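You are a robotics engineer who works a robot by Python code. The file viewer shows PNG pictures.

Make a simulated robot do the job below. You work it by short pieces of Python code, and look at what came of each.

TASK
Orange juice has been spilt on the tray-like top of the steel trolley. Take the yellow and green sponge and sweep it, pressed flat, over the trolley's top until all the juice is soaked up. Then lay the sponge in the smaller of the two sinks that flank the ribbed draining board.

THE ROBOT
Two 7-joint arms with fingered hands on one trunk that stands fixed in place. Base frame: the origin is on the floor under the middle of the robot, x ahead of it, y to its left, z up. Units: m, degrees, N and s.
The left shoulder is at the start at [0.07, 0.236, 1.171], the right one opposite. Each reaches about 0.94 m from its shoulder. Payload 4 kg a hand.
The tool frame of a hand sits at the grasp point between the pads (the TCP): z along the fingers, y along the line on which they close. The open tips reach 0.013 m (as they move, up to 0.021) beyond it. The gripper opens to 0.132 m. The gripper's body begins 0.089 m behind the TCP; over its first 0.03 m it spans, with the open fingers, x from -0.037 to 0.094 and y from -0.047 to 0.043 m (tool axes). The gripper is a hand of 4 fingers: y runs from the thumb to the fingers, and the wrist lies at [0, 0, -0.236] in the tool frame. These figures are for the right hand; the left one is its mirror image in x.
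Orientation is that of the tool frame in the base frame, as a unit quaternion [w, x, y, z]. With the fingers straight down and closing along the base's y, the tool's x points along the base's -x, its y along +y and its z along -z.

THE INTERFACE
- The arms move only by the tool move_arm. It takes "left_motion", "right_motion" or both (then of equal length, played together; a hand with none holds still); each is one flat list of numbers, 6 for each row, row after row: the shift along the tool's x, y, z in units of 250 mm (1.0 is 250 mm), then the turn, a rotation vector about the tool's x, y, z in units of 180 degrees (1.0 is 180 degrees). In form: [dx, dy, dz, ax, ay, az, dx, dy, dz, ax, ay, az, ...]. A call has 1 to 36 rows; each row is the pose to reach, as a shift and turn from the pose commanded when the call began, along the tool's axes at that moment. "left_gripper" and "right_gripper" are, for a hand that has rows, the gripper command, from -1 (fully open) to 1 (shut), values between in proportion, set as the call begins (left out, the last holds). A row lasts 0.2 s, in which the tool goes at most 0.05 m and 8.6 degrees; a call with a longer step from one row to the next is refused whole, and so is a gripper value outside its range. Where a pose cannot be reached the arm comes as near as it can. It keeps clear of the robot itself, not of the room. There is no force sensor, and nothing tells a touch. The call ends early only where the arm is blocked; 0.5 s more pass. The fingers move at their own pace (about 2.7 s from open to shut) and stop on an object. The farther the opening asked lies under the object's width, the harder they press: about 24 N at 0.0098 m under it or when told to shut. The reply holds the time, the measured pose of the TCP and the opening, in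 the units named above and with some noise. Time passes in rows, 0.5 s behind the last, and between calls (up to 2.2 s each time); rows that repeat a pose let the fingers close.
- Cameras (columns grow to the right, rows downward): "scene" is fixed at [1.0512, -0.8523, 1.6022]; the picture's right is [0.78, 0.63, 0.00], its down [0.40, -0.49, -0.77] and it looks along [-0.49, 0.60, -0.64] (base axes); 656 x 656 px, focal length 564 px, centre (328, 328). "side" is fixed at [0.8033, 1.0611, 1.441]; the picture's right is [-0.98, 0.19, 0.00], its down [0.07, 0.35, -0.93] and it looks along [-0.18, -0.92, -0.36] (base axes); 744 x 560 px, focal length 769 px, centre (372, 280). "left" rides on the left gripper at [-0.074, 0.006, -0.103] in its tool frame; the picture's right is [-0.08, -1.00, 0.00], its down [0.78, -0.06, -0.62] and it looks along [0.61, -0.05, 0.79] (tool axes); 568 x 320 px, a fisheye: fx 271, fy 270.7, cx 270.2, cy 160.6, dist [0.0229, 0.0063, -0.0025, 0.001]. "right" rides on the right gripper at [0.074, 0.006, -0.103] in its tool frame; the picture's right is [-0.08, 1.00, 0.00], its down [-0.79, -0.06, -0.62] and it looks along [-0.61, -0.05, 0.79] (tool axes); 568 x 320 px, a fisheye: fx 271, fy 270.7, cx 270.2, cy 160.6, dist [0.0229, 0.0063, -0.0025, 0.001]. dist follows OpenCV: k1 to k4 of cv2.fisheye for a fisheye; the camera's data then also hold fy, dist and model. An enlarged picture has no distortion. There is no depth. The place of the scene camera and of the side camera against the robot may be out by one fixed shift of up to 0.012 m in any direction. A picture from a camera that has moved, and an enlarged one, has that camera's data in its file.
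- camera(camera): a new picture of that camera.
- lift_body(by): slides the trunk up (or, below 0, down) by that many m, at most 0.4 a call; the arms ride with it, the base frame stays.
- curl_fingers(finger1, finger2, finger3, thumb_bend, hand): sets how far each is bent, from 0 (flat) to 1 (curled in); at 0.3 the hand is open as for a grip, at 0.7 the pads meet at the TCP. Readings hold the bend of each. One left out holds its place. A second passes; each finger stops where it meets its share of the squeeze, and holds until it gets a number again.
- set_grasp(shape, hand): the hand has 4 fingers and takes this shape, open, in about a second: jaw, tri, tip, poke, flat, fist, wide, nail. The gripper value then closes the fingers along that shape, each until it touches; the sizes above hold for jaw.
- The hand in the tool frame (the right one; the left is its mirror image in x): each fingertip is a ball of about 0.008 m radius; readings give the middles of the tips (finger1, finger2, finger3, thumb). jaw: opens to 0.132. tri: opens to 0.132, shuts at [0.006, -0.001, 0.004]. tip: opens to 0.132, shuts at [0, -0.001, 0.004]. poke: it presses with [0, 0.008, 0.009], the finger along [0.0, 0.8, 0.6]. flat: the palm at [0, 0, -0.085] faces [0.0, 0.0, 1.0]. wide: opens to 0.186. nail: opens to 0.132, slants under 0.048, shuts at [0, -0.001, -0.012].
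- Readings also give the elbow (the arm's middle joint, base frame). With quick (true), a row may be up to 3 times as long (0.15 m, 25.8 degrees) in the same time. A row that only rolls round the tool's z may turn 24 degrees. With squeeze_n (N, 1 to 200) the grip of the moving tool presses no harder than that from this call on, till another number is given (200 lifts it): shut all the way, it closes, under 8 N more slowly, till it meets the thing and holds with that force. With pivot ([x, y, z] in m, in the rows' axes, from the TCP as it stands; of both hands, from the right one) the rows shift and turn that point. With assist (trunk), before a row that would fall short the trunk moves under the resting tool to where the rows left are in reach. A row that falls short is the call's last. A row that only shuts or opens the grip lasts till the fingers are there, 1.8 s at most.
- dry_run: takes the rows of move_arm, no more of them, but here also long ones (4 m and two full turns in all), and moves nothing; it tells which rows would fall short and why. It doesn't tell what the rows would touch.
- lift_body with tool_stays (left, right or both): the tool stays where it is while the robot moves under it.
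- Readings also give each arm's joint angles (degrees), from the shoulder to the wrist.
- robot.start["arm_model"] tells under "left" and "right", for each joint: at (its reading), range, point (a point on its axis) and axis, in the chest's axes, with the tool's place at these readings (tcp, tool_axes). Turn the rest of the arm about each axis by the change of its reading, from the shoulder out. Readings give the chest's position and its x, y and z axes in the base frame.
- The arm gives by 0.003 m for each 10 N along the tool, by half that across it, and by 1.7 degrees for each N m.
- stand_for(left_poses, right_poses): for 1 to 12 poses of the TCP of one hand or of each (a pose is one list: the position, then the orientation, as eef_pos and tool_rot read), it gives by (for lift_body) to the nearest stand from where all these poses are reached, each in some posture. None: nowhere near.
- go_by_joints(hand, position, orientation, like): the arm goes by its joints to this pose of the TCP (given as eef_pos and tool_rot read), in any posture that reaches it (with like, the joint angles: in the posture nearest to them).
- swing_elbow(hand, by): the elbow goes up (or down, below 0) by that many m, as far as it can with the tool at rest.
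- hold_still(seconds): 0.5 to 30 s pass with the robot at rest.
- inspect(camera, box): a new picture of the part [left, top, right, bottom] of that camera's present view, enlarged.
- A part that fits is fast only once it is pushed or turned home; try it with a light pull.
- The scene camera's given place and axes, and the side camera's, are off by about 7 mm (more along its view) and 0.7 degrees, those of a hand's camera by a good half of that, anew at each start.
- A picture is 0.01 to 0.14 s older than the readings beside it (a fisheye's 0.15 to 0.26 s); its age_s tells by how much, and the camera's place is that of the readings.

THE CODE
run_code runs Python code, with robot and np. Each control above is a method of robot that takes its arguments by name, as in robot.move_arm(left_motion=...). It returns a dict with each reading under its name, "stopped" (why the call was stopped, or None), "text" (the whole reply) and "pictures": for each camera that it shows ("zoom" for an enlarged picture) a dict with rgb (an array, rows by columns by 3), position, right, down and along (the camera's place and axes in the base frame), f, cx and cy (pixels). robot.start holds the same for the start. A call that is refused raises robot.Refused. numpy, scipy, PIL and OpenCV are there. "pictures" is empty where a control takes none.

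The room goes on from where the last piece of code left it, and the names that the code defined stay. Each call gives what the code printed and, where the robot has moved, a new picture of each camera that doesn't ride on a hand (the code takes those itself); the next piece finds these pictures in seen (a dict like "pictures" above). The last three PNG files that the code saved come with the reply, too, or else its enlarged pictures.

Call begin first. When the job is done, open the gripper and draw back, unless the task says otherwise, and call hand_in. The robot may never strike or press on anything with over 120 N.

Request:
begin()

```text
The code runs in /workdir/runs/start0.
t: 0.0
left_eef_pos: [0.48, -0.0732, 1.1738]
left_tool_rot: [-0.001, 0.0, 1.0, 0.0]
left_grip_width: 0.1318
left_shape: jaw
left_bend: [0.3, 0.3, 0.3, 0.3]
left_fingertips: [[-0.0233, 0.0736, 0.0057], [-0.0003, 0.0742, 0.0052], [0.0222, 0.0743, 0.0048], [0.0001, -0.0761, 0.0036]]
left_joint angles: [154.5, -8.9, -127.8, 80.0, -50.2, 70.5, -87.3]
left_elbow: [0.2342, 0.1564, 1.4683]
right_eef_pos: [0.406, -0.4815, 1.164]
right_tool_rot: [0.001, 0.0, 1.0, 0.001]
right_grip_width: 0.1321
right_shape: jaw
right_bend: [0.3, 0.3, 0.3, 0.3]
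right_fingertips: [[0.0232, 0.074, 0.0046], [0.0005, 0.0738, 0.0045], [-0.023, 0.0737, 0.0053], [0.0001, -0.0746, 0.0041]]
right_joint angles: [-0.8, 143.4, 4.0, 98.6, -80.9, 52.9, 15.6]
right_elbow: [0.1062, -0.4395, 1.4517]
trunk travel left (down, up): [-0.65, 0.29]
chest position: [0.003, -0.0016, 1.1703]
chest axes: [[1.0, 0.0, -0.0026], [0.0, 1.0, 0.0019], [0.0026, -0.0019, 1.0]]
at 0 s; pictures: scene, side
```

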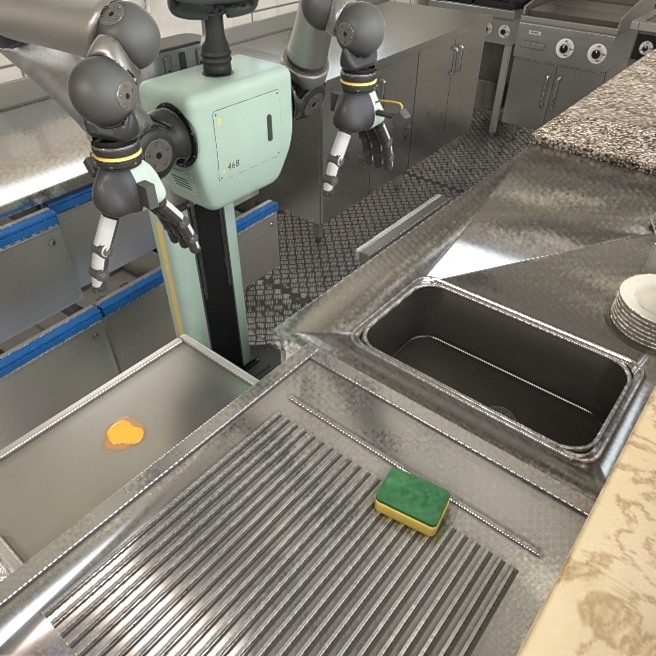

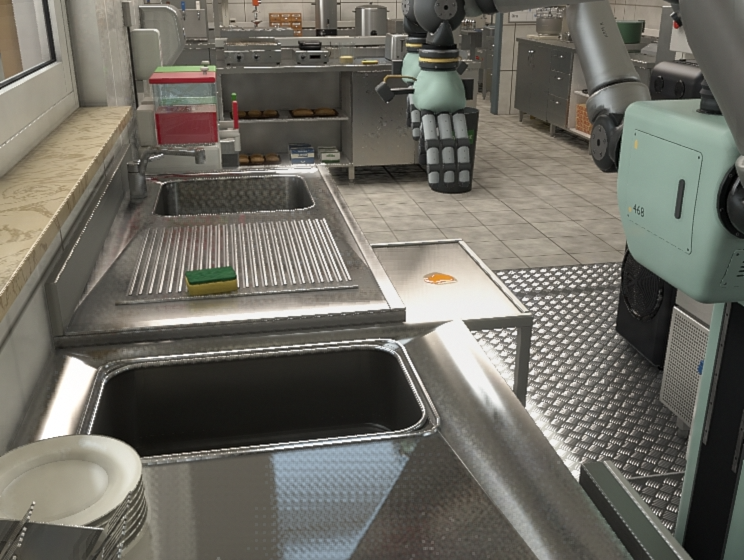

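```python
import numpy as np
from PIL import Image
print(robot.start.keys())
for k,v in robot.start.items():
    if k not in('pictures','text'): print(k,v)
for n,p in robot.start['pictures'].items():
    print(n,{k:v for k,v in p.items() if k!='rgb'})
P={}
for c in ['left','right']:
    r=robot.camera(camera=c); p=r['pictures'][c]; P[c]=p
    print(c,{k:v for k,v in p.items() if k!='rgb'})
    Image.fromarray(p['rgb']).resize((1136,640),Image.LANCZOS).save(c+'.png')
```

```text
dict_keys(['stopped', 'text', 't', 'left_eef_pos', 'left_tool_rot', 'left_grip_width', 'left_shape', 'left_bend', 'left_fingertips', 'left_joint angles', 'left_elbow', 'right_eef_pos', 'right_tool_rot', 'right_grip_width', 'right_shape', 'right_bend', 'right_fingertips', 'right_joint angles', 'right_elbow', 'trunk travel left (down, up)', 'chest position', 'chest axes', 'pictures', 'arm_model'])
stopped None
t 0.0
left_eef_pos [0.48, -0.0732, 1.1738]
left_tool_rot [-0.001, 0.0, 1.0, 0.0]
left_grip_width 0.1318
left_shape jaw
left_bend [0.3, 0.3, 0.3, 0.3]
left_fingertips [[-0.0233, 0.0736, 0.0057], [-0.0003, 0.0742, 0.0052], [0.0222, 0.0743, 0.0048], [0.0001, -0.0761, 0.0036]]
left_joint angles [154.5, -8.9, -127.8, 80.0, -50.2, 70.5, -87.3]
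left_elbow [0.2342, 0.1564, 1.4683]
right_eef_pos [0.406, -0.4815, 1.164]
right_tool_rot [0.001, 0.0, 1.0, 0.001]
right_grip_width 0.1321
right_shape jaw
right_bend [0.3, 0.3, 0.3, 0.3]
right_fingertips [[0.0232, 0.074, 0.0046], [0.0005, 0.0738, 0.0045], [-0.023, 0.0737, 0.0053], [0.0001, -0.0746, 0.0041]]
right_joint angles [-0.8, 143.4, 4.0, 98.6, -80.9, 52.9, 15.6]
right_elbow [0.1062, -0.4395, 1.4517]
trunk travel left (down, up) [-0.65, 0.29]
chest position [0.003, -0.0016, 1.1703]
chest axes [[1.0, 0.0, -0.0026], [0.0, 1.0, 0.0019], [0.0026, -0.0019, 1.0]]
arm_model {'left': {'at': [154.46, -8.86, -127.76, 79.96, -50.2, 70.51, -87.26], 'range': [[-66.0, 170.0], [-23.0, 147.0], [-147.0, 147.0], [2.0, 144.0], [-84.0, 84.0], [-115.0, 115.0], [-172.0, 172.0]], 'point': [[0.067, 0.1645, 0.0001], [0.067, 0.2377, 0.0], [0.1111, 0.2218, 0.0931], [0.2299, 0.1602, 0.2985], [0.3991, -0.0633, 0.2694], [0.4731, -0.0669, 0.2435], [0.4733, -0.067, 0.1885]], 'axis': [[0.0, -1.0, 0.0019], [-0.9034, 0.0008, 0.4289], [-0.4238, 0.1524, -0.8929], [0.7547, 0.6045, -0.255], [-0.3299, 0.0137, -0.9439], [0.0474, 0.9989, -0.0021], [-0.0035, 0.0023, 1.0]], 'slides': [False, False, False, False, False, False, False], 'tcp': [0.474, -0.0675, 0.0071], 'tool_axes': [[-1.0, -0.0004, -0.0035], [-0.0004, 1.0, -0.0023], [0.0035, -0.0023, -1.0]]}, 'right': {'at': [-0.82, 143.44, 3.98, 98.58, -80.93, 52.91, 15.58], 'range': [[-66.0, 170.0], [-23.0, 147.0], [-147.0, 147.0], [2.0, 144.0], [-84.0, 84.0], [-115.0, 115.0], [-172.0, 172.0]], 'point': [[0.067, -0.1601, 0.0008], [0.067, -0.2333, 0.0009], [0.068, -0.2952, 0.0847], [0.1016, -0.4379, 0.2812], [0.3826, -0.4158, 0.2809], [0.3996, -0.4763, 0.2337], [0.3999, -0.4764, 0.1788]], 'axis': [[0.0, -1.0, 0.0019], [-0.9999, 0.0, 0.0117], [0.0094, -0.5941, 0.8043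], [-0.0624, 0.8025, 0.5934], [0.1582, -0.5791, 0.7997], [0.9633, 0.2684, 0.0038], [0.0046, -0.0023, -1.0]], 'slides': [False, False, False, False, False, False, False], 'tcp': [0.4007, -0.4768, -0.0026], 'tool_axes': [[-1.0, 0.0002, -0.0046], [0.0002, 1.0, -0.0023], [0.0046, -0.0023, -1.0]]}}
scene {'position': array([ 1.0512, -0.8523,  1.6022]), 'right': array([0.7766, 0.63  , 0.    ]), 'down': array([ 0.4001, -0.4932, -0.7725]), 'along': array([-0.4867,  0.5999, -0.6351]), 'f': 563.6, 'cx': 328.0, 'cy': 328.0, 'age_s': 0.03}
right {'position': array([ 0.3318, -0.4754,  1.2665]), 'right': array([0.0772, 0.997 , 0.0018]), 'down': array([ 0.7852, -0.0618,  0.6161]), 'along': array([ 0.6143, -0.0461, -0.7876]), 'f': 271.0, 'cx': 270.2, 'cy': 160.6, 'fy': 270.7, 'dist': array([ 0.0229,  0.0063, -0.0025,  0.001 ]), 'model': 'fisheye', 'age_s': 0.173}
left {'position': array([ 0.5547, -0.0666,  1.2767]), 'right': array([ 0.0779, -0.997 , -0.0023]), 'down': array([-0.7831, -0.0626,  0.6187]), 'along': array([-0.617 , -0.0464, -0.7857]), 'f': 271.0, 'cx': 270.2, 'cy': 160.6, 'fy': 270.7, 'dist': array([ 0.0229,  0.0063, -0.0025,  0.001 ]), 'model': 'fisheye', 'age_s': 0.203}
side {'position': array([0.8033, 1.0611, 1.441 ]), 'right': array([-0.9822,  0.188 ,  0.    ]), 'down': array([ 0.0675,  0.3525, -0.9334]), 'along': array([-0.1754, -0.9167, -0.3589]), 'f': 769.3, 'cx': 372.0, 'cy': 280.0, 'age_s': 0.036}
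left {'position': array([ 0.5547, -0.0666,  1.2767]), 'right': array([ 0.0779, -0.997 , -0.0023]), 'down': array([-0.7831, -0.0626,  0.6187]), 'along': array([-0.617 , -0.0464, -0.7857]), 'f': 271.0, 'cx': 270.2, 'cy': 160.6, 'fy': 270.7, 'dist': array([ 0.0229,  0.0063, -0.0025,  0.001 ]), 'model': 'fisheye', 'age_s': 0.203}
right {'position': array([ 0.3318, -0.4754,  1.2665]), 'right': array([0.0772, 0.997 , 0.0018]), 'down': array([ 0.7852, -0.0618,  0.6161]), 'along': array([ 0.6143, -0.0461, -0.7876]), 'f': 271.0, 'cx': 270.2, 'cy': 160.6, 'fy': 270.7, 'dist': array([ 0.0229,  0.0063, -0.0025,  0.001 ]), 'model': 'fisheye', 'age_s': 0.173}
at 0 s; pictures: left.png, right.png
```

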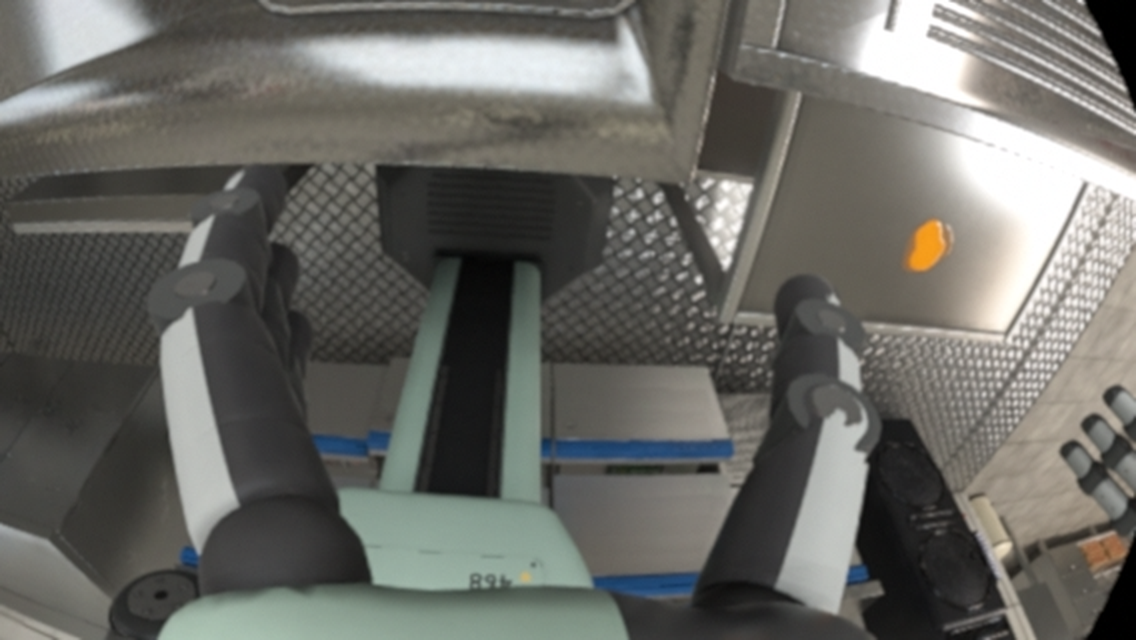

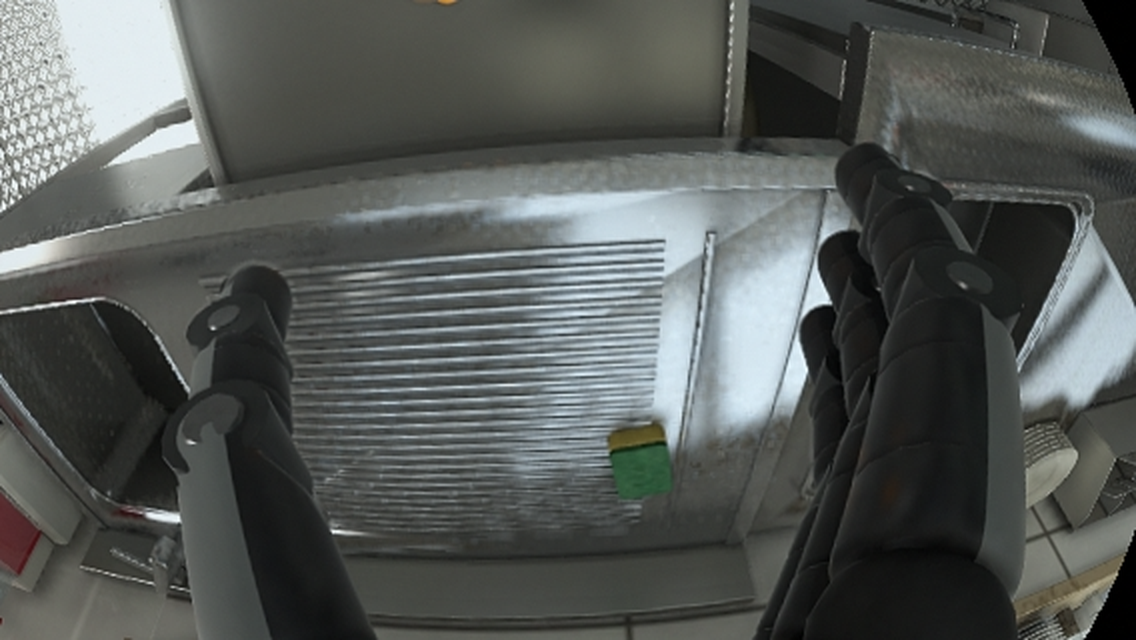

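```python
import cv2
from scipy.spatial.transform import Rotation as Rot
def ray(p,u,v):
    if p.get('model')=='fisheye':
        K=np.array([[p['f'],0,p['cx']],[0,p['fy'],p['cy']],[0,0,1.]])
        x,y=cv2.fisheye.undistortPoints(np.array([[[u,v]]],float),K,np.array(p['dist'],float))[0,0]
    else:
        x=(u-p['cx'])/p['f']; y=(v-p['cy'])/p['f']
    d=x*np.array(p['right'])+y*np.array(p['down'])+np.array(p['along'])
    return np.array(p['position']),d/np.linalg.norm(d)
def onz(p,u,v,z):
    o,d=ray(p,u,v); return o+d*(z-o[2])/d[2]
def tri(*obs):
    A=np.zeros((3,3));b=np.zeros(3);R=[]
    for p,u,v in obs:
        o,d=ray(p,u,v);M=np.eye(3)-np.outer(d,d);A+=M;b+=M@o;R.append((o,M))
    X=np.linalg.solve(A,b)
    return X.round(4),[round(float(np.linalg.norm(M@(X-o))),4) for o,M in R]
def proj(p,X):
    d=np.array(X)-p['position']; c=np.array([d@p['right'],d@p['down'],d@p['along']])
    if p.get('model')=='fisheye':
        K=np.array([[p['f'],0,p['cx']],[0,p['fy'],p['cy']],[0,0,1.]])
        return cv2.fisheye.distortPoints(np.array([[c[:2]/c[2]]]),K,np.array(p['dist'],float))[0,0]
    return np.array([p['cx']+p['f']*c[0]/c[2],p['cy']+p['f']*c[1]/c[2]])
def zoom(cam,box,name=None):
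    r=robot.inspect(camera=cam,box=box); p=r['pictures']['zoom']
    if name: Image.fromarray(p['rgb']).save(name)
    return p
S0=robot.start['pictures']['scene'];D0=robot.start['pictures']['side']
z1=zoom('scene',[350,440,470,560],'z1.png')
z2=zoom('side',[150,230,280,330],'z2.png')
z3=zoom('side',[100,130,400,330],'z3.png')
for z in (z1,z2,z3): print(z['rgb'].shape,{k:v for k,v in z.items() if k!='rgb'})
```

```text
(656, 656, 3) {'position': array([ 1.0512, -0.8523,  1.6022]), 'right': array([0.7766, 0.63  , 0.    ]), 'down': array([ 0.4001, -0.4932, -0.7725]), 'along': array([-0.4867,  0.5999, -0.6351]), 'f': 3081.0, 'cx': -120.3, 'cy': -612.3, 'age_s': 0.03}
(560, 744, 3) {'position': array([0.8033, 1.0611, 1.441 ]), 'right': array([-0.9822,  0.188 ,  0.    ]), 'down': array([ 0.0675,  0.3525, -0.9334]), 'along': array([-0.1754, -0.9167, -0.3589]), 'f': 4308.0, 'cx': 1251.2, 'cy': 280.0, 'age_s': 0.036}
(560, 744, 3) {'position': array([0.8033, 1.0611, 1.441 ]), 'right': array([-0.9822,  0.188 ,  0.    ]), 'down': array([ 0.0675,  0.3525, -0.9334]), 'along': array([-0.1754, -0.9167, -0.3589]), 'f': 1907.8, 'cx': 674.6, 'cy': 404.0, 'age_s': 0.036}
at 0 s; pictures: z1.png, z2.png, z3.png
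```

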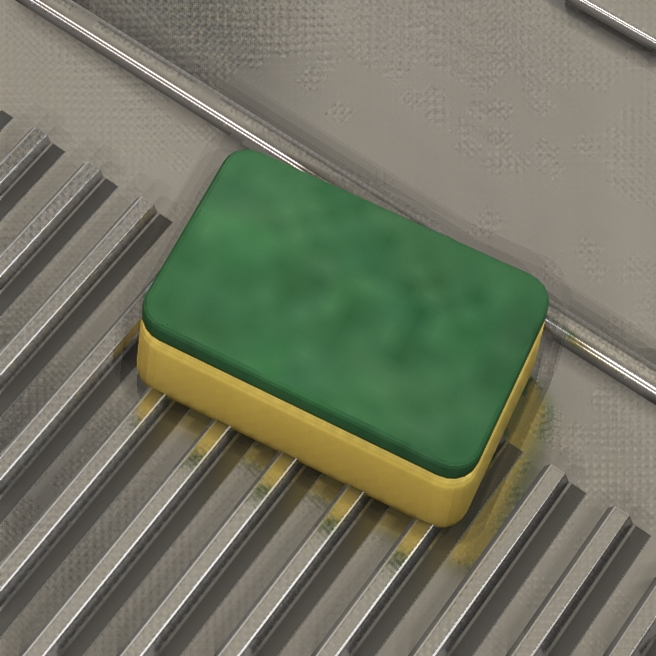

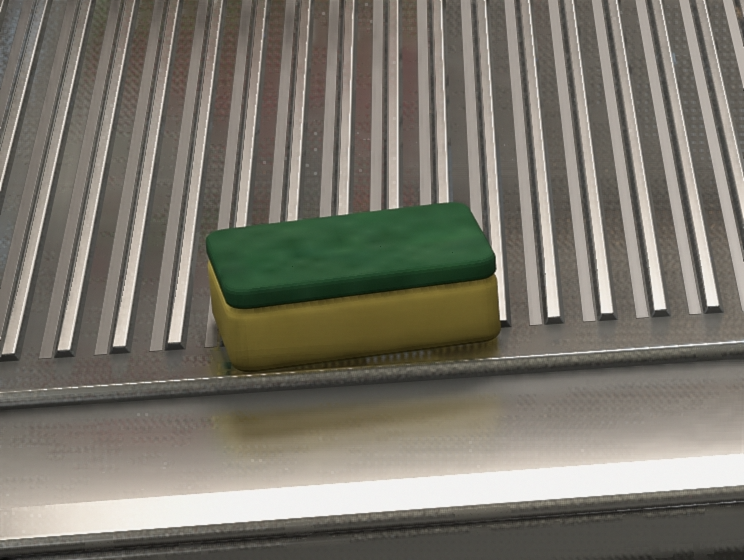

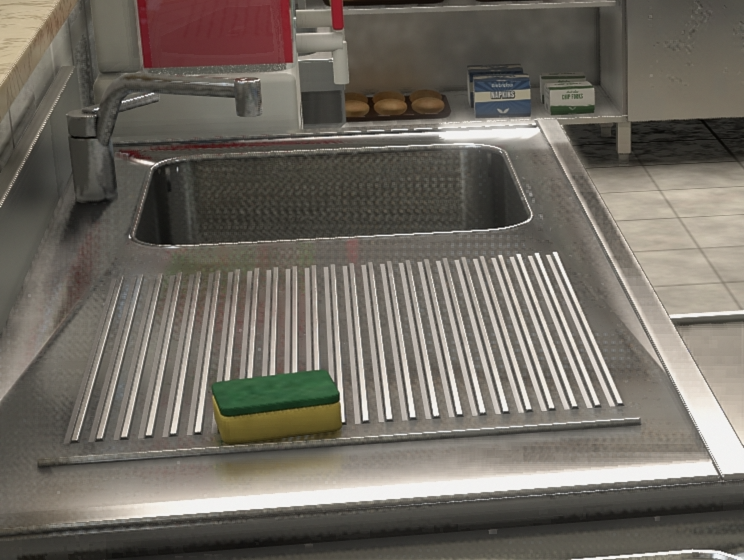

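```python
cs={'A':((238,143),(498,262)),'B':((555,285),(228,296)),'C':((465,474),(203,233)),'D':((137,310),(465,200))}
for k,(a,b) in cs.items(): print(k,tri((z1,*a),(z2,*b)))
z4=zoom('scene',[0,320,290,610],'z1.png')
z5=zoom('side',[360,220,550,340],'z2.png')
z6=zoom('scene',[340,230,656,546],'z3.png')
```

```text
A (array([ 0.7975, -0.3831,  0.9018]), [0.0003, 0.0003])
B (array([ 0.8891, -0.3682,  0.9017]), [0.0008, 0.0008])
C (array([ 0.8994, -0.4315,  0.9025]), [0.001, 0.001])
D (array([ 0.8075, -0.4452,  0.9037]), [0.0001, 0.0001])
at 0 s; pictures: z1.png, z2.png, z3.png
```

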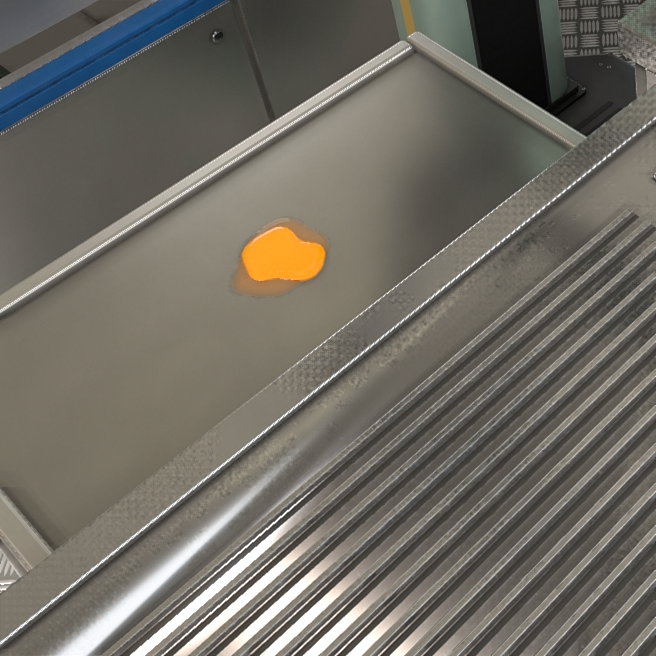

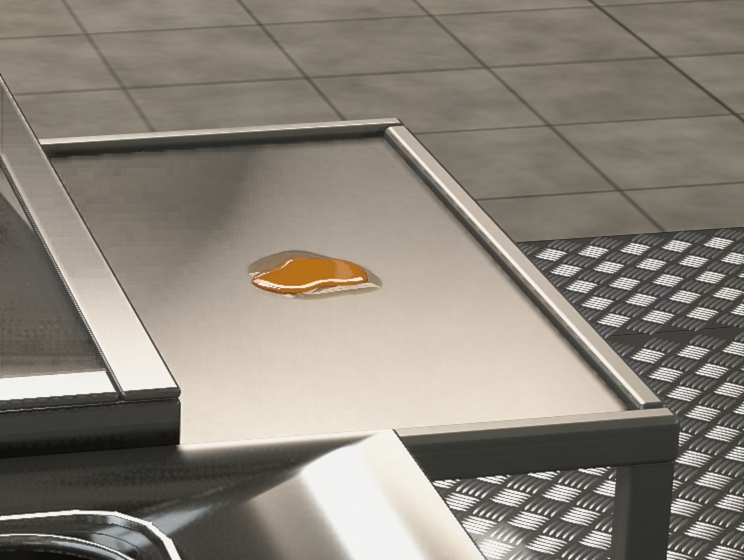

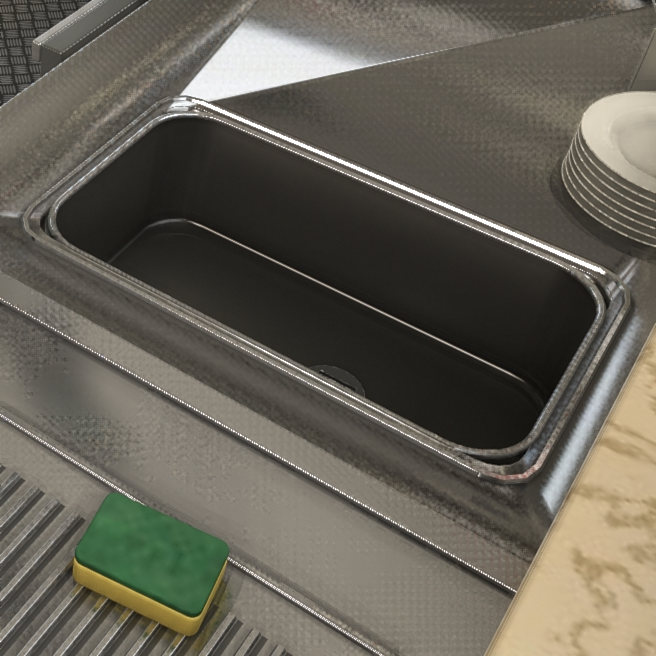

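```python
print('trolley corner near', tri((z4,415,35),(z5,672,410)))
print('juice',tri((z4,283,255),(z5,312,275)), tri((z4,283,255),(z5,312,275),(P['left'],929/2,246/2)))
for z in (0.68,0.7,0.72): print(z,onz(z4,283,255,z),onz(z5,312,275,z),onz(P['left'],464.5,123,z))
print('board edge', [onz(z4,u,v,0.89).round(3) for u,v in [(0,597),(300,352),(656,85)]])
print('side board edge',[onz(z5,u,v,0.89).round(3) for u,v in [(180,392),(0,72)]])
print('left sink', [onz(z6,u,v,0.87).round(3) for u,v in [(40,225),(178,105),(612,280),(520,470)]])
print('left sink side', [onz(D0,u,v,0.87).round(3) for u,v in [(100,370),(395,345),(428,430),(80,465)]])
print('right sink', [onz(z3,u,v,0.87).round(3) for u,v in [(125,248),(155,160),(498,143),(540,225)]])
print('rsink', [onz(P['right'],u/2,v/2,0.87).round(3) for u,v in [(120,295),(0,310),(100,510)]])
```

```text
trolley corner near (array([ 0.2041, -0.3159,  0.802 ]), [0.0022, 0.0022])
juice (array([ 0.3329, -0.5607,  0.7965]), [0.0017, 0.0017]) (array([ 0.3299, -0.5579,  0.7939]), [0.0027, 0.0049, 0.0055])
0.68 [ 0.231676   -0.51897629  0.68      ] [ 0.24553425 -0.85709471  0.68      ] [ 0.27410178 -0.66638433  0.68      ]
0.7 [ 0.24944924 -0.52620517  0.7       ] [ 0.26019301 -0.80668224  0.7       ] [ 0.28350679 -0.64628095  0.7       ]
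0.72 [ 0.26722248 -0.53343406  0.72      ] [ 0.27485177 -0.75626976  0.72      ] [ 0.29291179 -0.62617757  0.72      ]
board edge [array([ 0.504, -0.846,  0.89 ]), array([ 0.497, -0.638,  0.89 ]), array([ 0.505, -0.292,  0.89 ])]
side board edge [array([ 0.501, -0.192,  0.89 ]), array([ 0.495, -0.705,  0.89 ])]
left sink [array([ 0.559, -0.147,  0.87 ]), array([0.556, 0.112, 0.87 ]), array([1.011, 0.12 , 0.87 ]), array([ 1.021, -0.147,  0.87 ])]
left sink side [array([ 1.023, -0.088,  0.87 ]), array([ 0.544, -0.088,  0.87 ]), array([0.557, 0.18 , 0.87 ]), array([1.012, 0.177, 0.87 ])]
right sink [array([ 1.009, -0.959,  0.87 ]), array([ 1.002, -1.354,  0.87 ]), array([ 0.572, -1.365,  0.87 ]), array([ 0.567, -0.966,  0.87 ])]
rsink [array([ 0.569, -0.955,  0.87 ]), array([ 0.566, -1.213,  0.87 ]), array([ 1.037, -1.384,  0.87 ])]
at 0 s; pictures: none, as the robot has not moved
```

```python
def q2R(q): return Rot.from_quat([q[1],q[2],q[3],q[0]]).as_matrix()
def R2q(R):
    x,y,z,w=Rot.from_matrix(R).as_quat(); return [float(w),float(x),float(y),float(z)]
R0=np.diag([-1.,1,-1])
def ori(yaw=0,tilt=0,roll=0):
    # tilt>0: fingers point forward (along heading yaw); roll about heading
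    return Rot.from_euler('z',yaw,degrees=True).as_matrix()@Rot.from_euler('x',roll,degrees=True).as_matrix()@Rot.from_euler('y',-tilt,degrees=True).as_matrix()@R0
last=dict(robot.start)
cmd={h:(np.array(last[h+'_eef_pos']),q2R(last[h+'_tool_rot'])) for h in('left','right')}
def sync(r,h):
    cmd[h]=(np.array(r[h+'_eef_pos']),q2R(r[h+'_tool_rot']))
def rows_for(h,wps,step=0.03,astep=6.):
    p0,Ra=cmd[h]; rows=[]; poses=[]; p,R=p0,Ra
    for (p1,R1) in wps:
        p1=np.array(p1,float); R1=R if R1 is None else R1
        rv=Rot.from_matrix(R.T@R1).as_rotvec()
        n=max(1,int(np.ceil(max(np.linalg.norm(p1-p)/step,np.degrees(np.linalg.norm(rv))/astep)-1e-9)))
        for i in range(1,n+1):
            poses.append((p+(p1-p)*i/n,R@Rot.from_rotvec(rv*i/n).as_matrix()))
        p,R=p1,R1
    return poses
def flat(h,poses):
    p0,Ra=cmd[h]; out=[]
    for p,R in poses:
        out+=list(Ra.T@(p-p0)/0.25)+list(Rot.from_matrix(Ra.T@R).as_rotvec()/np.pi)
    return [float(x) for x in out]
def show(r,h):
    print('t',r['t'],h,'pos',r[h+'_eef_pos'],'err',(np.array(r[h+'_eef_pos'])-cmd[h][0]).round(4),'rot err',np.degrees(Rot.from_matrix(q2R(r[h+'_tool_rot'])@cmd[h][1].T).as_rotvec()).round(1),'w',r[h+'_grip_width'],'j',r[h+'_joint angles'],'elb',r[h+'_elbow'],'chest z',r['chest position'][2],'stopped',r['stopped'])
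def move(h,wps,grip=None,step=0.03,astep=6.,hold=0,quiet=False,**kw):
    global last
    poses=rows_for(h,wps,step,astep); poses+=[poses[-1]]*hold
    while poses:
        chunk,poses=poses[:36],poses[36:]
        a={h+'_motion':flat(h,chunk)}
        if grip is not None: a[h+'_gripper']=grip
        r=robot.move_arm(**a,**kw); last=r
        cmd[h]=chunk[-1]
        if r['stopped']:
            show(r,h); print(r['text']); sync(r,h); return r
    if not quiet: show(r,h)
    return r
def dry(h,wps,step=0.05,astep=8.):
    poses=rows_for(h,wps,step,astep)
    r=robot.dry_run(**{h+'_motion':flat(h,poses[:36])}); print(len(poses),r['text']); return r
AM=robot.start['arm_model']
def fk(h,q,chestz=1.17):
    m=AM[h]; T=np.eye(4); pts=[]
    for i in range(7):
        a=np.array(m['axis'][i]);a=a/np.linalg.norm(a);p=np.array(m['point'][i])
        pts.append(T[:3,:3]@p+T[:3,3])
        Rr=Rot.from_rotvec(a*np.radians(q[i]-m['at'][i])).as_matrix()
        Ti=np.eye(4);Ti[:3,:3]=Rr;Ti[:3,3]=p-Rr@p;T=T@Ti
    off=np.array([0.003,-0.0016,chestz])
    return T[:3,:3]@np.array(m['tcp'])+T[:3,3]+off,T[:3,:3]@np.array(m['tool_axes']).T,np.array(pts)+off
for e in (2,10,20,30,40):
    q=list(AM['right']['at']);q[3]=e;p,R,pts=fk('right',q);print(e,np.linalg.norm(pts[5]-pts[1]))
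for t in (20,25,30,35,40,45):
    print(t,robot.stand_for(right_poses=[[0.84,-0.408,0.895]+R2q(ori(8.9,t))])['text'])
```

```text
2 0.6454687203163957
10 0.6475099818021697
20 0.6457211132583962
30 0.6391248884855801
40 0.6277748721348629
20 by: None
25 by: None
30 by: None
35 by: 0.0
40 by: -0.1
45 by: -0.1
at 0 s; pictures: scene, side
```

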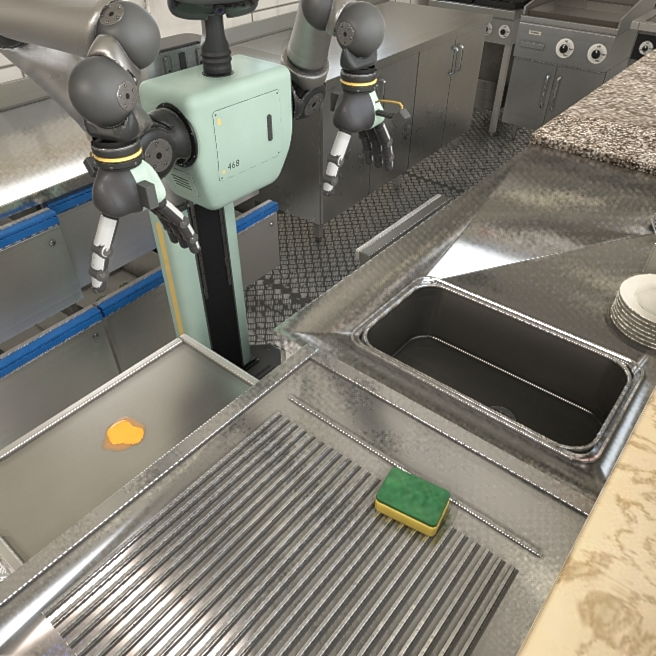

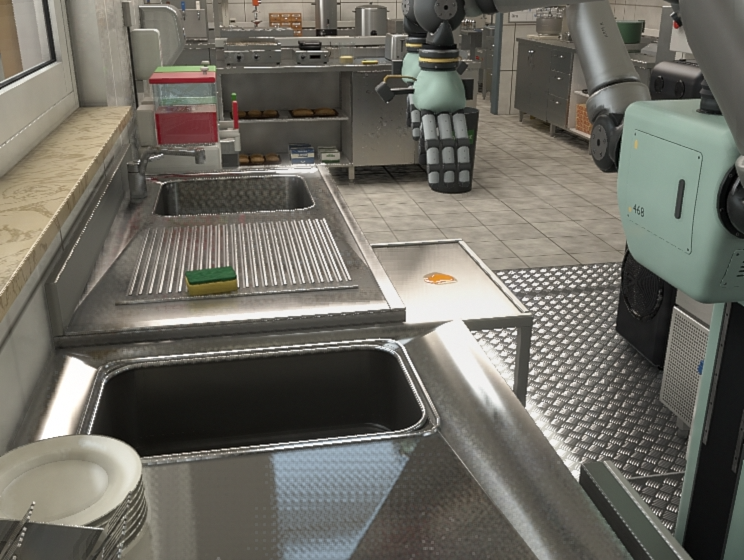

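```python
dry('left',[((0.45,0.15,1.2),ori(0)),((0.36,0.40,1.2),ori(0))])
dry('right',[((0.60,-0.45,1.10),ori(8.9,25)),((0.76,-0.42,1.0),ori(8.9,40)),((0.835,-0.409,0.895),ori(8.9,40))])
```

```text
11 left hand would fall short: row 8, 9, 10, 11 (row 8: joint 1, 5 at its end (1 is at the shoulder); short by 0.019 m and 0.0 degrees; the last pose is in reach with the trunk moved by -0.05 m; with assist the robot looks for a place from which the rows are in reach)
left fingertips at the last pose, as now bent (base frame): [[0.381, 0.477, 1.197], [0.358, 0.477, 1.197], [0.335, 0.477, 1.197], [0.358, 0.327, 1.198]]
12 right hand would fall short: row 12 (row 12: joint 1, 2 at its end (1 is at the shoulder); short by 0.023 m and 0.0 degrees; another posture of the arm reaches the last pose; with assist the robot looks for a place from which the rows are in reach)
right fingertips at the last pose, as now bent (base frame): [[0.808, -0.337, 0.876], [0.826, -0.334, 0.891], [0.843, -0.332, 0.906], [0.848, -0.482, 0.892]]
at 0 s; pictures: scene, side
```

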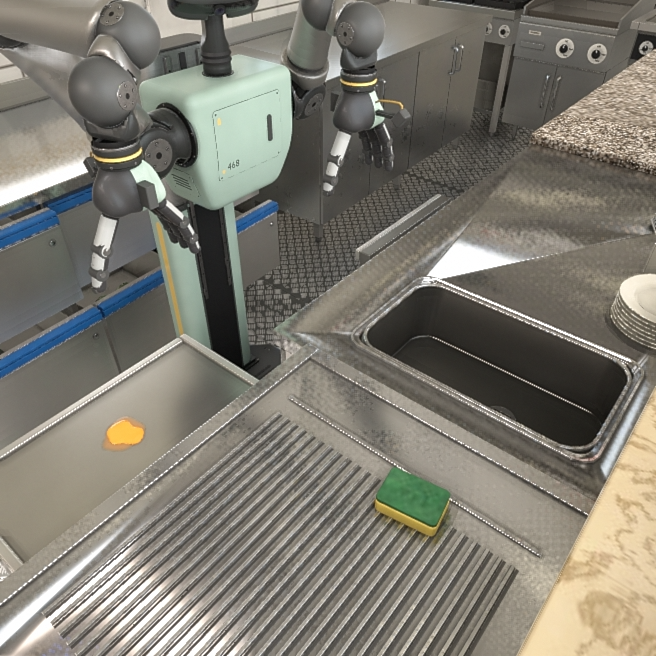

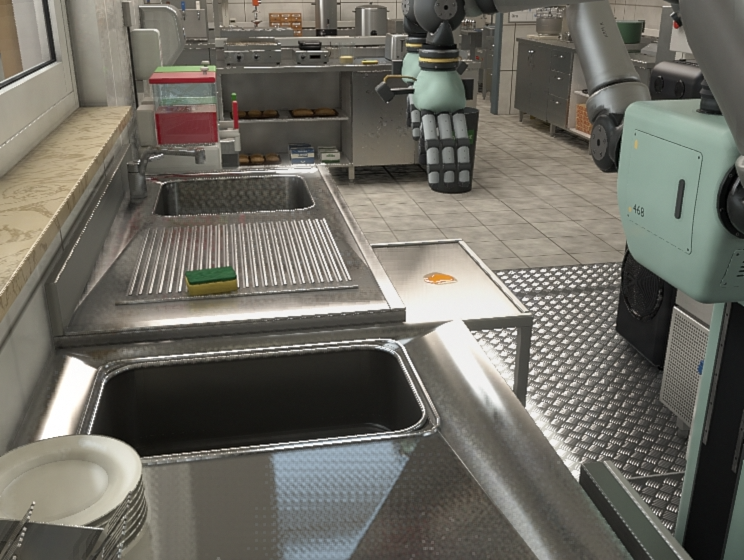

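```python
from scipy.optimize import least_squares
def ik(h,p,R,chestz=1.17,q0=None,w=0.003):
    rg=np.array(AM[h]['range']);mid=rg.mean(1);half=(rg[:,1]-rg[:,0])/2
    def f(q):
        pp,RR,_=fk(h,q,chestz)
        return np.r_[(pp-p)*10,Rot.from_matrix(RR@R.T).as_rotvec()*3,w*((q-mid)/half)**3*5]
    s=least_squares(f,np.clip(q0,rg[:,0]+.5,rg[:,1]-.5),bounds=(rg[:,0],rg[:,1]),x_scale=50,max_nfev=100)
    pp,RR,pts=fk(h,s.x,chestz)
    return s.x,np.linalg.norm(pp-p)+0.2*np.linalg.norm(Rot.from_matrix(RR@R.T).as_rotvec()),pts
def iks(h,p,R,chestz=1.17,n=14):
    rg=np.array(AM[h]['range']);out=[];rs=np.random.RandomState(0)
    for i in range(n):
        q,e,pts=ik(h,np.array(p),R,chestz,rs.uniform(rg[:,0],rg[:,1]))
        if e<0.002 and not any(np.abs(q-o).max()<12 for o in out):
            out.append(q);print('  ',q.round(0),'margin',np.minimum(q-rg[:,0],rg[:,1]-q).min().round(0),'elbow',pts[3].round(2),'j5',pts[4].round(2))
    return out
print('left park');iks('left',(0.40,0.35,1.2),ori(0))
for cz in (1.17,1.08):
    print('grasp',cz);iks('right',(0.835,-0.409,0.895),ori(8.9,38),cz)
print('wipe');iks('right',(0.333,-0.56,0.825),ori(0))
print('drop tilted');iks('right',(0.36,-0.45,0.825),ori(0,38))
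print('sink');iks('right',(0.66,0.0,0.73),ori(0),1.0)
```

```text
left park
   [  -2.  147.   24.  107.  -83.   59. -146.] margin 0.0 elbow [0.11 0.42 1.47] j5 [0.36 0.29 1.48]
   [167. -21. 127. 109.  66.  65. -79.] margin 2.0 elbow [0.16 0.14 1.49] j5 [0.33 0.36 1.47]
grasp 1.17
   [ 84.  38. -81.  41. -52.  -2.  -9.] margin 32.0 elbow [ 0.36 -0.42  1.15] j5 [ 0.64 -0.44  1.14]
   [ 90.   1.  97.  36.  59. -22. 138.] margin 24.0 elbow [ 0.42 -0.27  1.17] j5 [ 0.66 -0.41  1.15]
   [ 94.   2. 111.  38.  57. -11. 128.] margin 25.0 elbow [ 0.42 -0.28  1.18] j5 [ 0.65 -0.43  1.15]
   [ 58.  20.  11.  44. -47. -63. -72.] margin 37.0 elbow [ 0.36 -0.36  1.03] j5 [ 0.62 -0.46  1.07]
   [ 62.  25.  -2.  40. -54. -53. -58.] margin 30.0 elbow [ 0.36 -0.38  1.05] j5 [ 0.63 -0.48  1.09]
grasp 1.08
   [ 95.  37. -87.  40. -59.   2.  -6.] margin 25.0 elbow [ 0.36 -0.42  1.11] j5 [ 0.64 -0.44  1.14]
   [-66. 146.  37.  54. -28.  25.  32.] margin 0.0 elbow [ 0.35 -0.41  1.18] j5 [ 0.63 -0.41  1.13]
   [ 99.   2. 100.  36.  66. -14. 134.] margin 18.0 elbow [ 0.41 -0.28  1.13] j5 [ 0.65 -0.42  1.15]
   [104.   4. 115.  39.  61.  -2. 125.] margin 23.0 elbow [ 0.41 -0.28  1.15] j5 [ 0.65 -0.44  1.14]
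   [ 66.  17.  18.  46. -50. -75. -72.] margin 34.0 elbow [ 0.38 -0.35  0.97] j5 [ 0.63 -0.46  1.05]
   [ 71.  24.   2.  38. -62. -62. -54.] margin 22.0 elbow [ 0.38 -0.38  1.01] j5 [ 0.63 -0.48  1.08]
wipe
   [ -2. 115. -31. 113. -51.  12.  20.] margin 31.0 elbow [ 0.1  -0.56  1.3 ] j5 [ 0.33 -0.54  1.14]
   [114.  11. 116. 112.  53.  11.  59.] margin 31.0 elbow [ 0.38 -0.33  1.3 ] j5 [ 0.32 -0.55  1.14]
drop tilted
   [ 23. 118. -77. 139.   4. -23.   5.] margin 5.0 elbow [ 0.02 -0.56  1.3 ] j5 [ 0.17 -0.48  1.07]
   [134.  38. 127. 138.  56. -26.  13.] margin 6.0 elbow [ 0.27 -0.47  1.34] j5 [ 0.18 -0.48  1.07]
   [  74.  -15.  127.  139.  -54. -115. -167.] margin 0.0 elbow [ 0.39 -0.17  1.06] j5 [ 0.22 -0.38  0.98]
   [-49.  40.  53. 138. -67. -27.  -6.] margin 6.0 elbow [-0.1  -0.48  0.99] j5 [ 0.17 -0.49  1.06]
sink
   [ 108.  -11. -134.   47.  -64.   45.   62.] margin 12.0 elbow [ 0.4  -0.14  1.09] j5 [0.61 0.03 1.02]
at 0 s; pictures: none, as the robot has not moved
```

```python
r=robot.dry_run(left_motion=flat('left',rows_for('left',[((0.62,0.05,1.22),ori(0,25)),((0.62,0.32,1.25),ori(0,40))],0.04)));print(r['text'])
if 'short' not in r['text'].split('\n')[0] or 'no row' in r['text']:
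    move('left',[((0.62,0.05,1.22),ori(0,25)),((0.62,0.32,1.25),ori(0,40))])
q,e,pts=ik('right',np.array([0.70,-0.43,1.03]),ori(8.9,38),1.17,np.array([84,38,-81,41,-52,-2,-9.]));print(q.round(0),e,pts[3])
```

```text
every row is in reach
left fingertips at the last pose, as now bent (base frame): [[0.639, 0.397, 1.263], [0.622, 0.397, 1.248], [0.604, 0.397, 1.233], [0.621, 0.247, 1.249]]
t 4.7 left pos [0.6182, 0.3215, 1.2535] err [-0.0018  0.0015  0.0035] rot err [ 0.   0.2 -0.1] w 0.1318 j [156.0, 47.1, -124.4, 97.8, -73.0, 15.2, -132.4] elb [0.1908, 0.4742, 1.3962] chest z 1.1704 stopped None
[109.  64. -97.  85. -63.  -1.  13.] 5.44086515502363e-06 [ 0.24168964 -0.53354362  1.22547027]
at 5 s; pictures: scene, side
```

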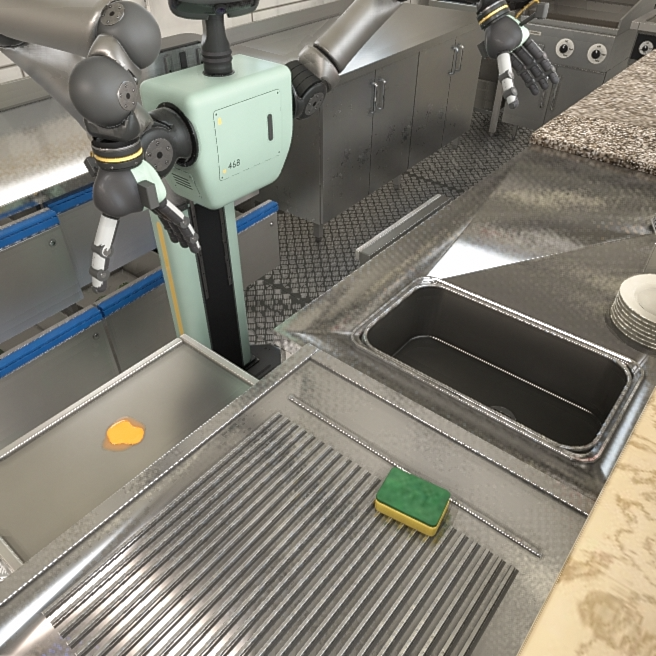

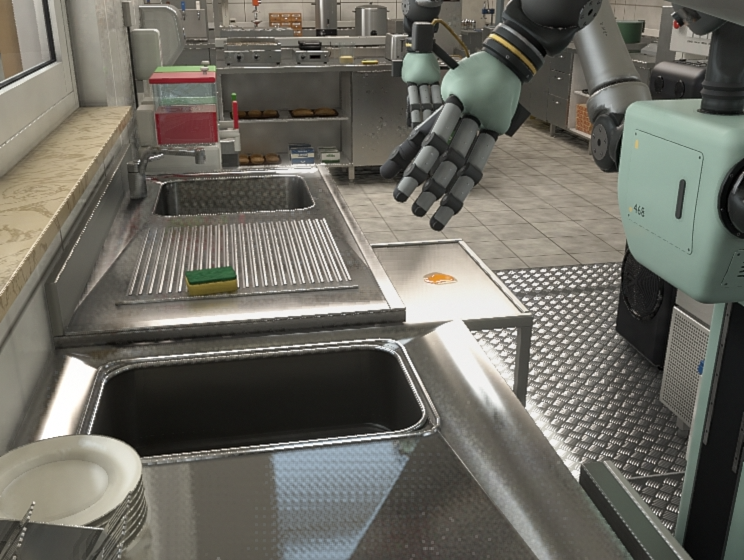

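```python
move('left',[((0.60,0.36,1.36),ori(0,50))])
r=robot.go_by_joints(hand='right',position=[0.70,-0.43,1.06],orientation=R2q(ori(8.9,38)),like=[109,64,-97,85,-63,-1,13])
cmd['right']=(np.array([0.70,-0.43,1.06]),ori(8.9,38)); show(r,'right'); last=r
def handpic(h,name=None):
    r=robot.camera(camera=h);p=r['pictures'][h]
    Image.fromarray(p['rgb']).resize((1136,640),Image.LANCZOS).save(name or h+'.png');return p
H1=handpic('right')
```

```text
t 6.0 left pos [0.5997, 0.3638, 1.3598] err [-0.0003  0.0038 -0.0002] rot err [ 0.  -0.2 -0.1] w 0.1318 j [164.4, 49.8, -121.7, 91.5, -76.8, 14.9, -140.8] elb [0.1514, 0.4832, 1.4037] chest z 1.1704 stopped None
t 11.3 right pos [0.7011, -0.4316, 1.0597] err [ 0.0011 -0.0016 -0.0003] rot err [ 0.1  0.1 -0. ] w 0.1321 j [109.9, 63.3, -93.1, 84.2, -68.2, -0.9, 13.0] elb [0.2441, -0.533, 1.2298] chest z 1.1695 stopped None
at 11 s; pictures: scene, side, right.png
```

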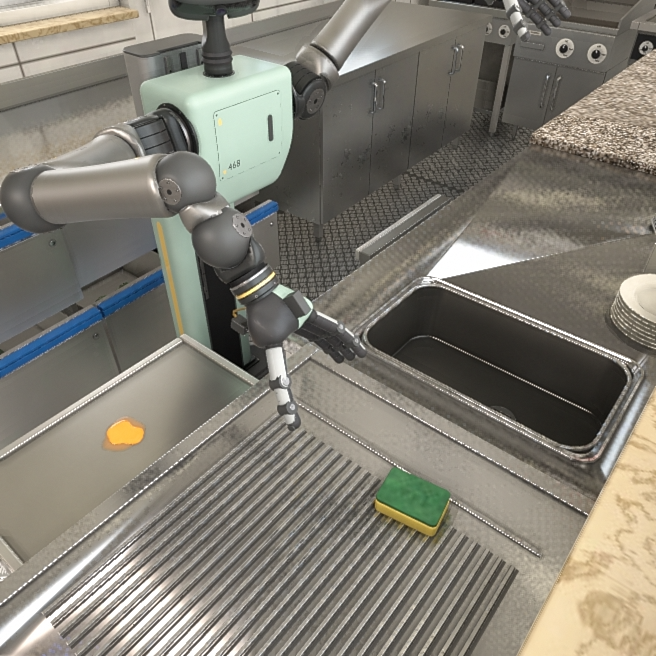

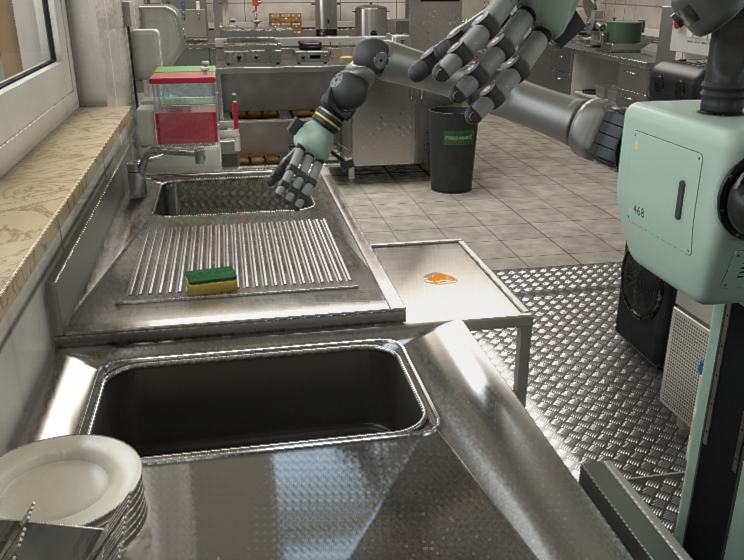

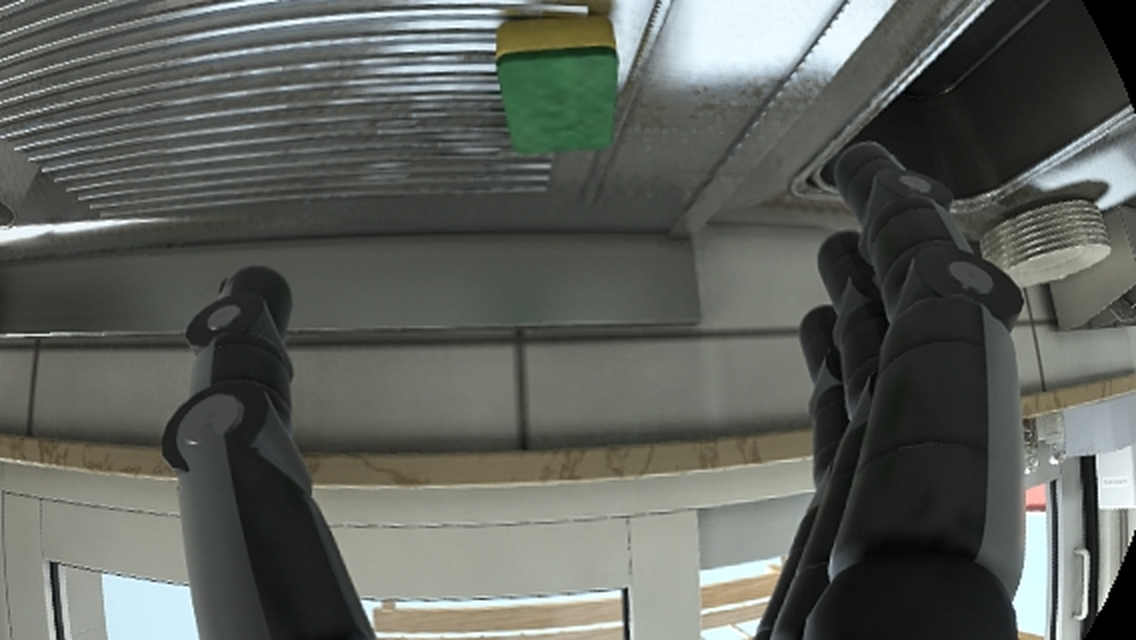

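```python
for t in (30,33,36):
    print(t);dry('right',[((0.80,-0.414,0.97),ori(8.9,t)),((0.838,-0.408,0.903),ori(8.9,t))])
r=move('right',[((0.80,-0.414,0.97),ori(8.9,36))],grip=-0.45,hold=4)
print(r['right_fingertips'])
def tips(r,h='right'):
    return np.array(r[h+'_eef_pos'])+np.array(r[h+'_fingertips'])@q2R(r[h+'_tool_rot']).T
T=tips(r);print(T.round(4))
from PIL import ImageDraw
def mark(p,pts,name,rad=0.008):
    im=Image.fromarray(p['rgb']).copy();d=ImageDraw.Draw(im)
    for X in pts:
        u,v=proj(p,X);s=max(2,rad*p['f']/((np.array(X)-p['position'])@p['along']))
        d.ellipse([u-s,v-s,u+s,v+s],outline=(255,0,0))
    im.save(name)
za=zoom('scene',[310,380,470,540]);mark(za,T,'z1.png')
zb=zoom('side',[165,190,305,300]);mark(zb,T,'z2.png')
H2=handpic('right')
```

```text
30
5 every row is in reach
right fingertips at the last pose, as now bent (base frame): [[0.809, -0.338, 0.887], [0.829, -0.334, 0.899], [0.849, -0.331, 0.91], [0.852, -0.482, 0.9]]
33
5 every row is in reach
right fingertips at the last pose, as now bent (base frame): [[0.81, -0.337, 0.886], [0.829, -0.334, 0.899], [0.848, -0.331, 0.911], [0.852, -0.482, 0.9]]
36
5 every row is in reach
right fingertips at the last pose, as now bent (base frame): [[0.811, -0.337, 0.885], [0.83, -0.334, 0.899], [0.848, -0.332, 0.912], [0.852, -0.482, 0.9]]
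t 13.4 right pos [0.8009, -0.4137, 0.9703] err [0.0009 0.0003 0.0003] rot err [0.1 0.2 0.1] w 0.0946 j [100.1, 45.6, -98.9, 57.3, -56.2, 4.4, 5.6] elb [0.3328, -0.4609, 1.2131] chest z 1.1684 stopped None
[[0.0231, 0.0552, 0.0063], [0.0001, 0.0551, 0.006], [-0.0233, 0.0539, 0.0062], [-0.0001, -0.0571, 0.0041]]
[[ 0.7775 -0.3615  0.9518]
 [ 0.7957 -0.3587  0.9655]
 [ 0.8148 -0.357   0.979 ]
 [ 0.8122 -0.4697  0.9669]]
at 13 s; pictures: scene, side, z1.png, z2.png, right.png
```

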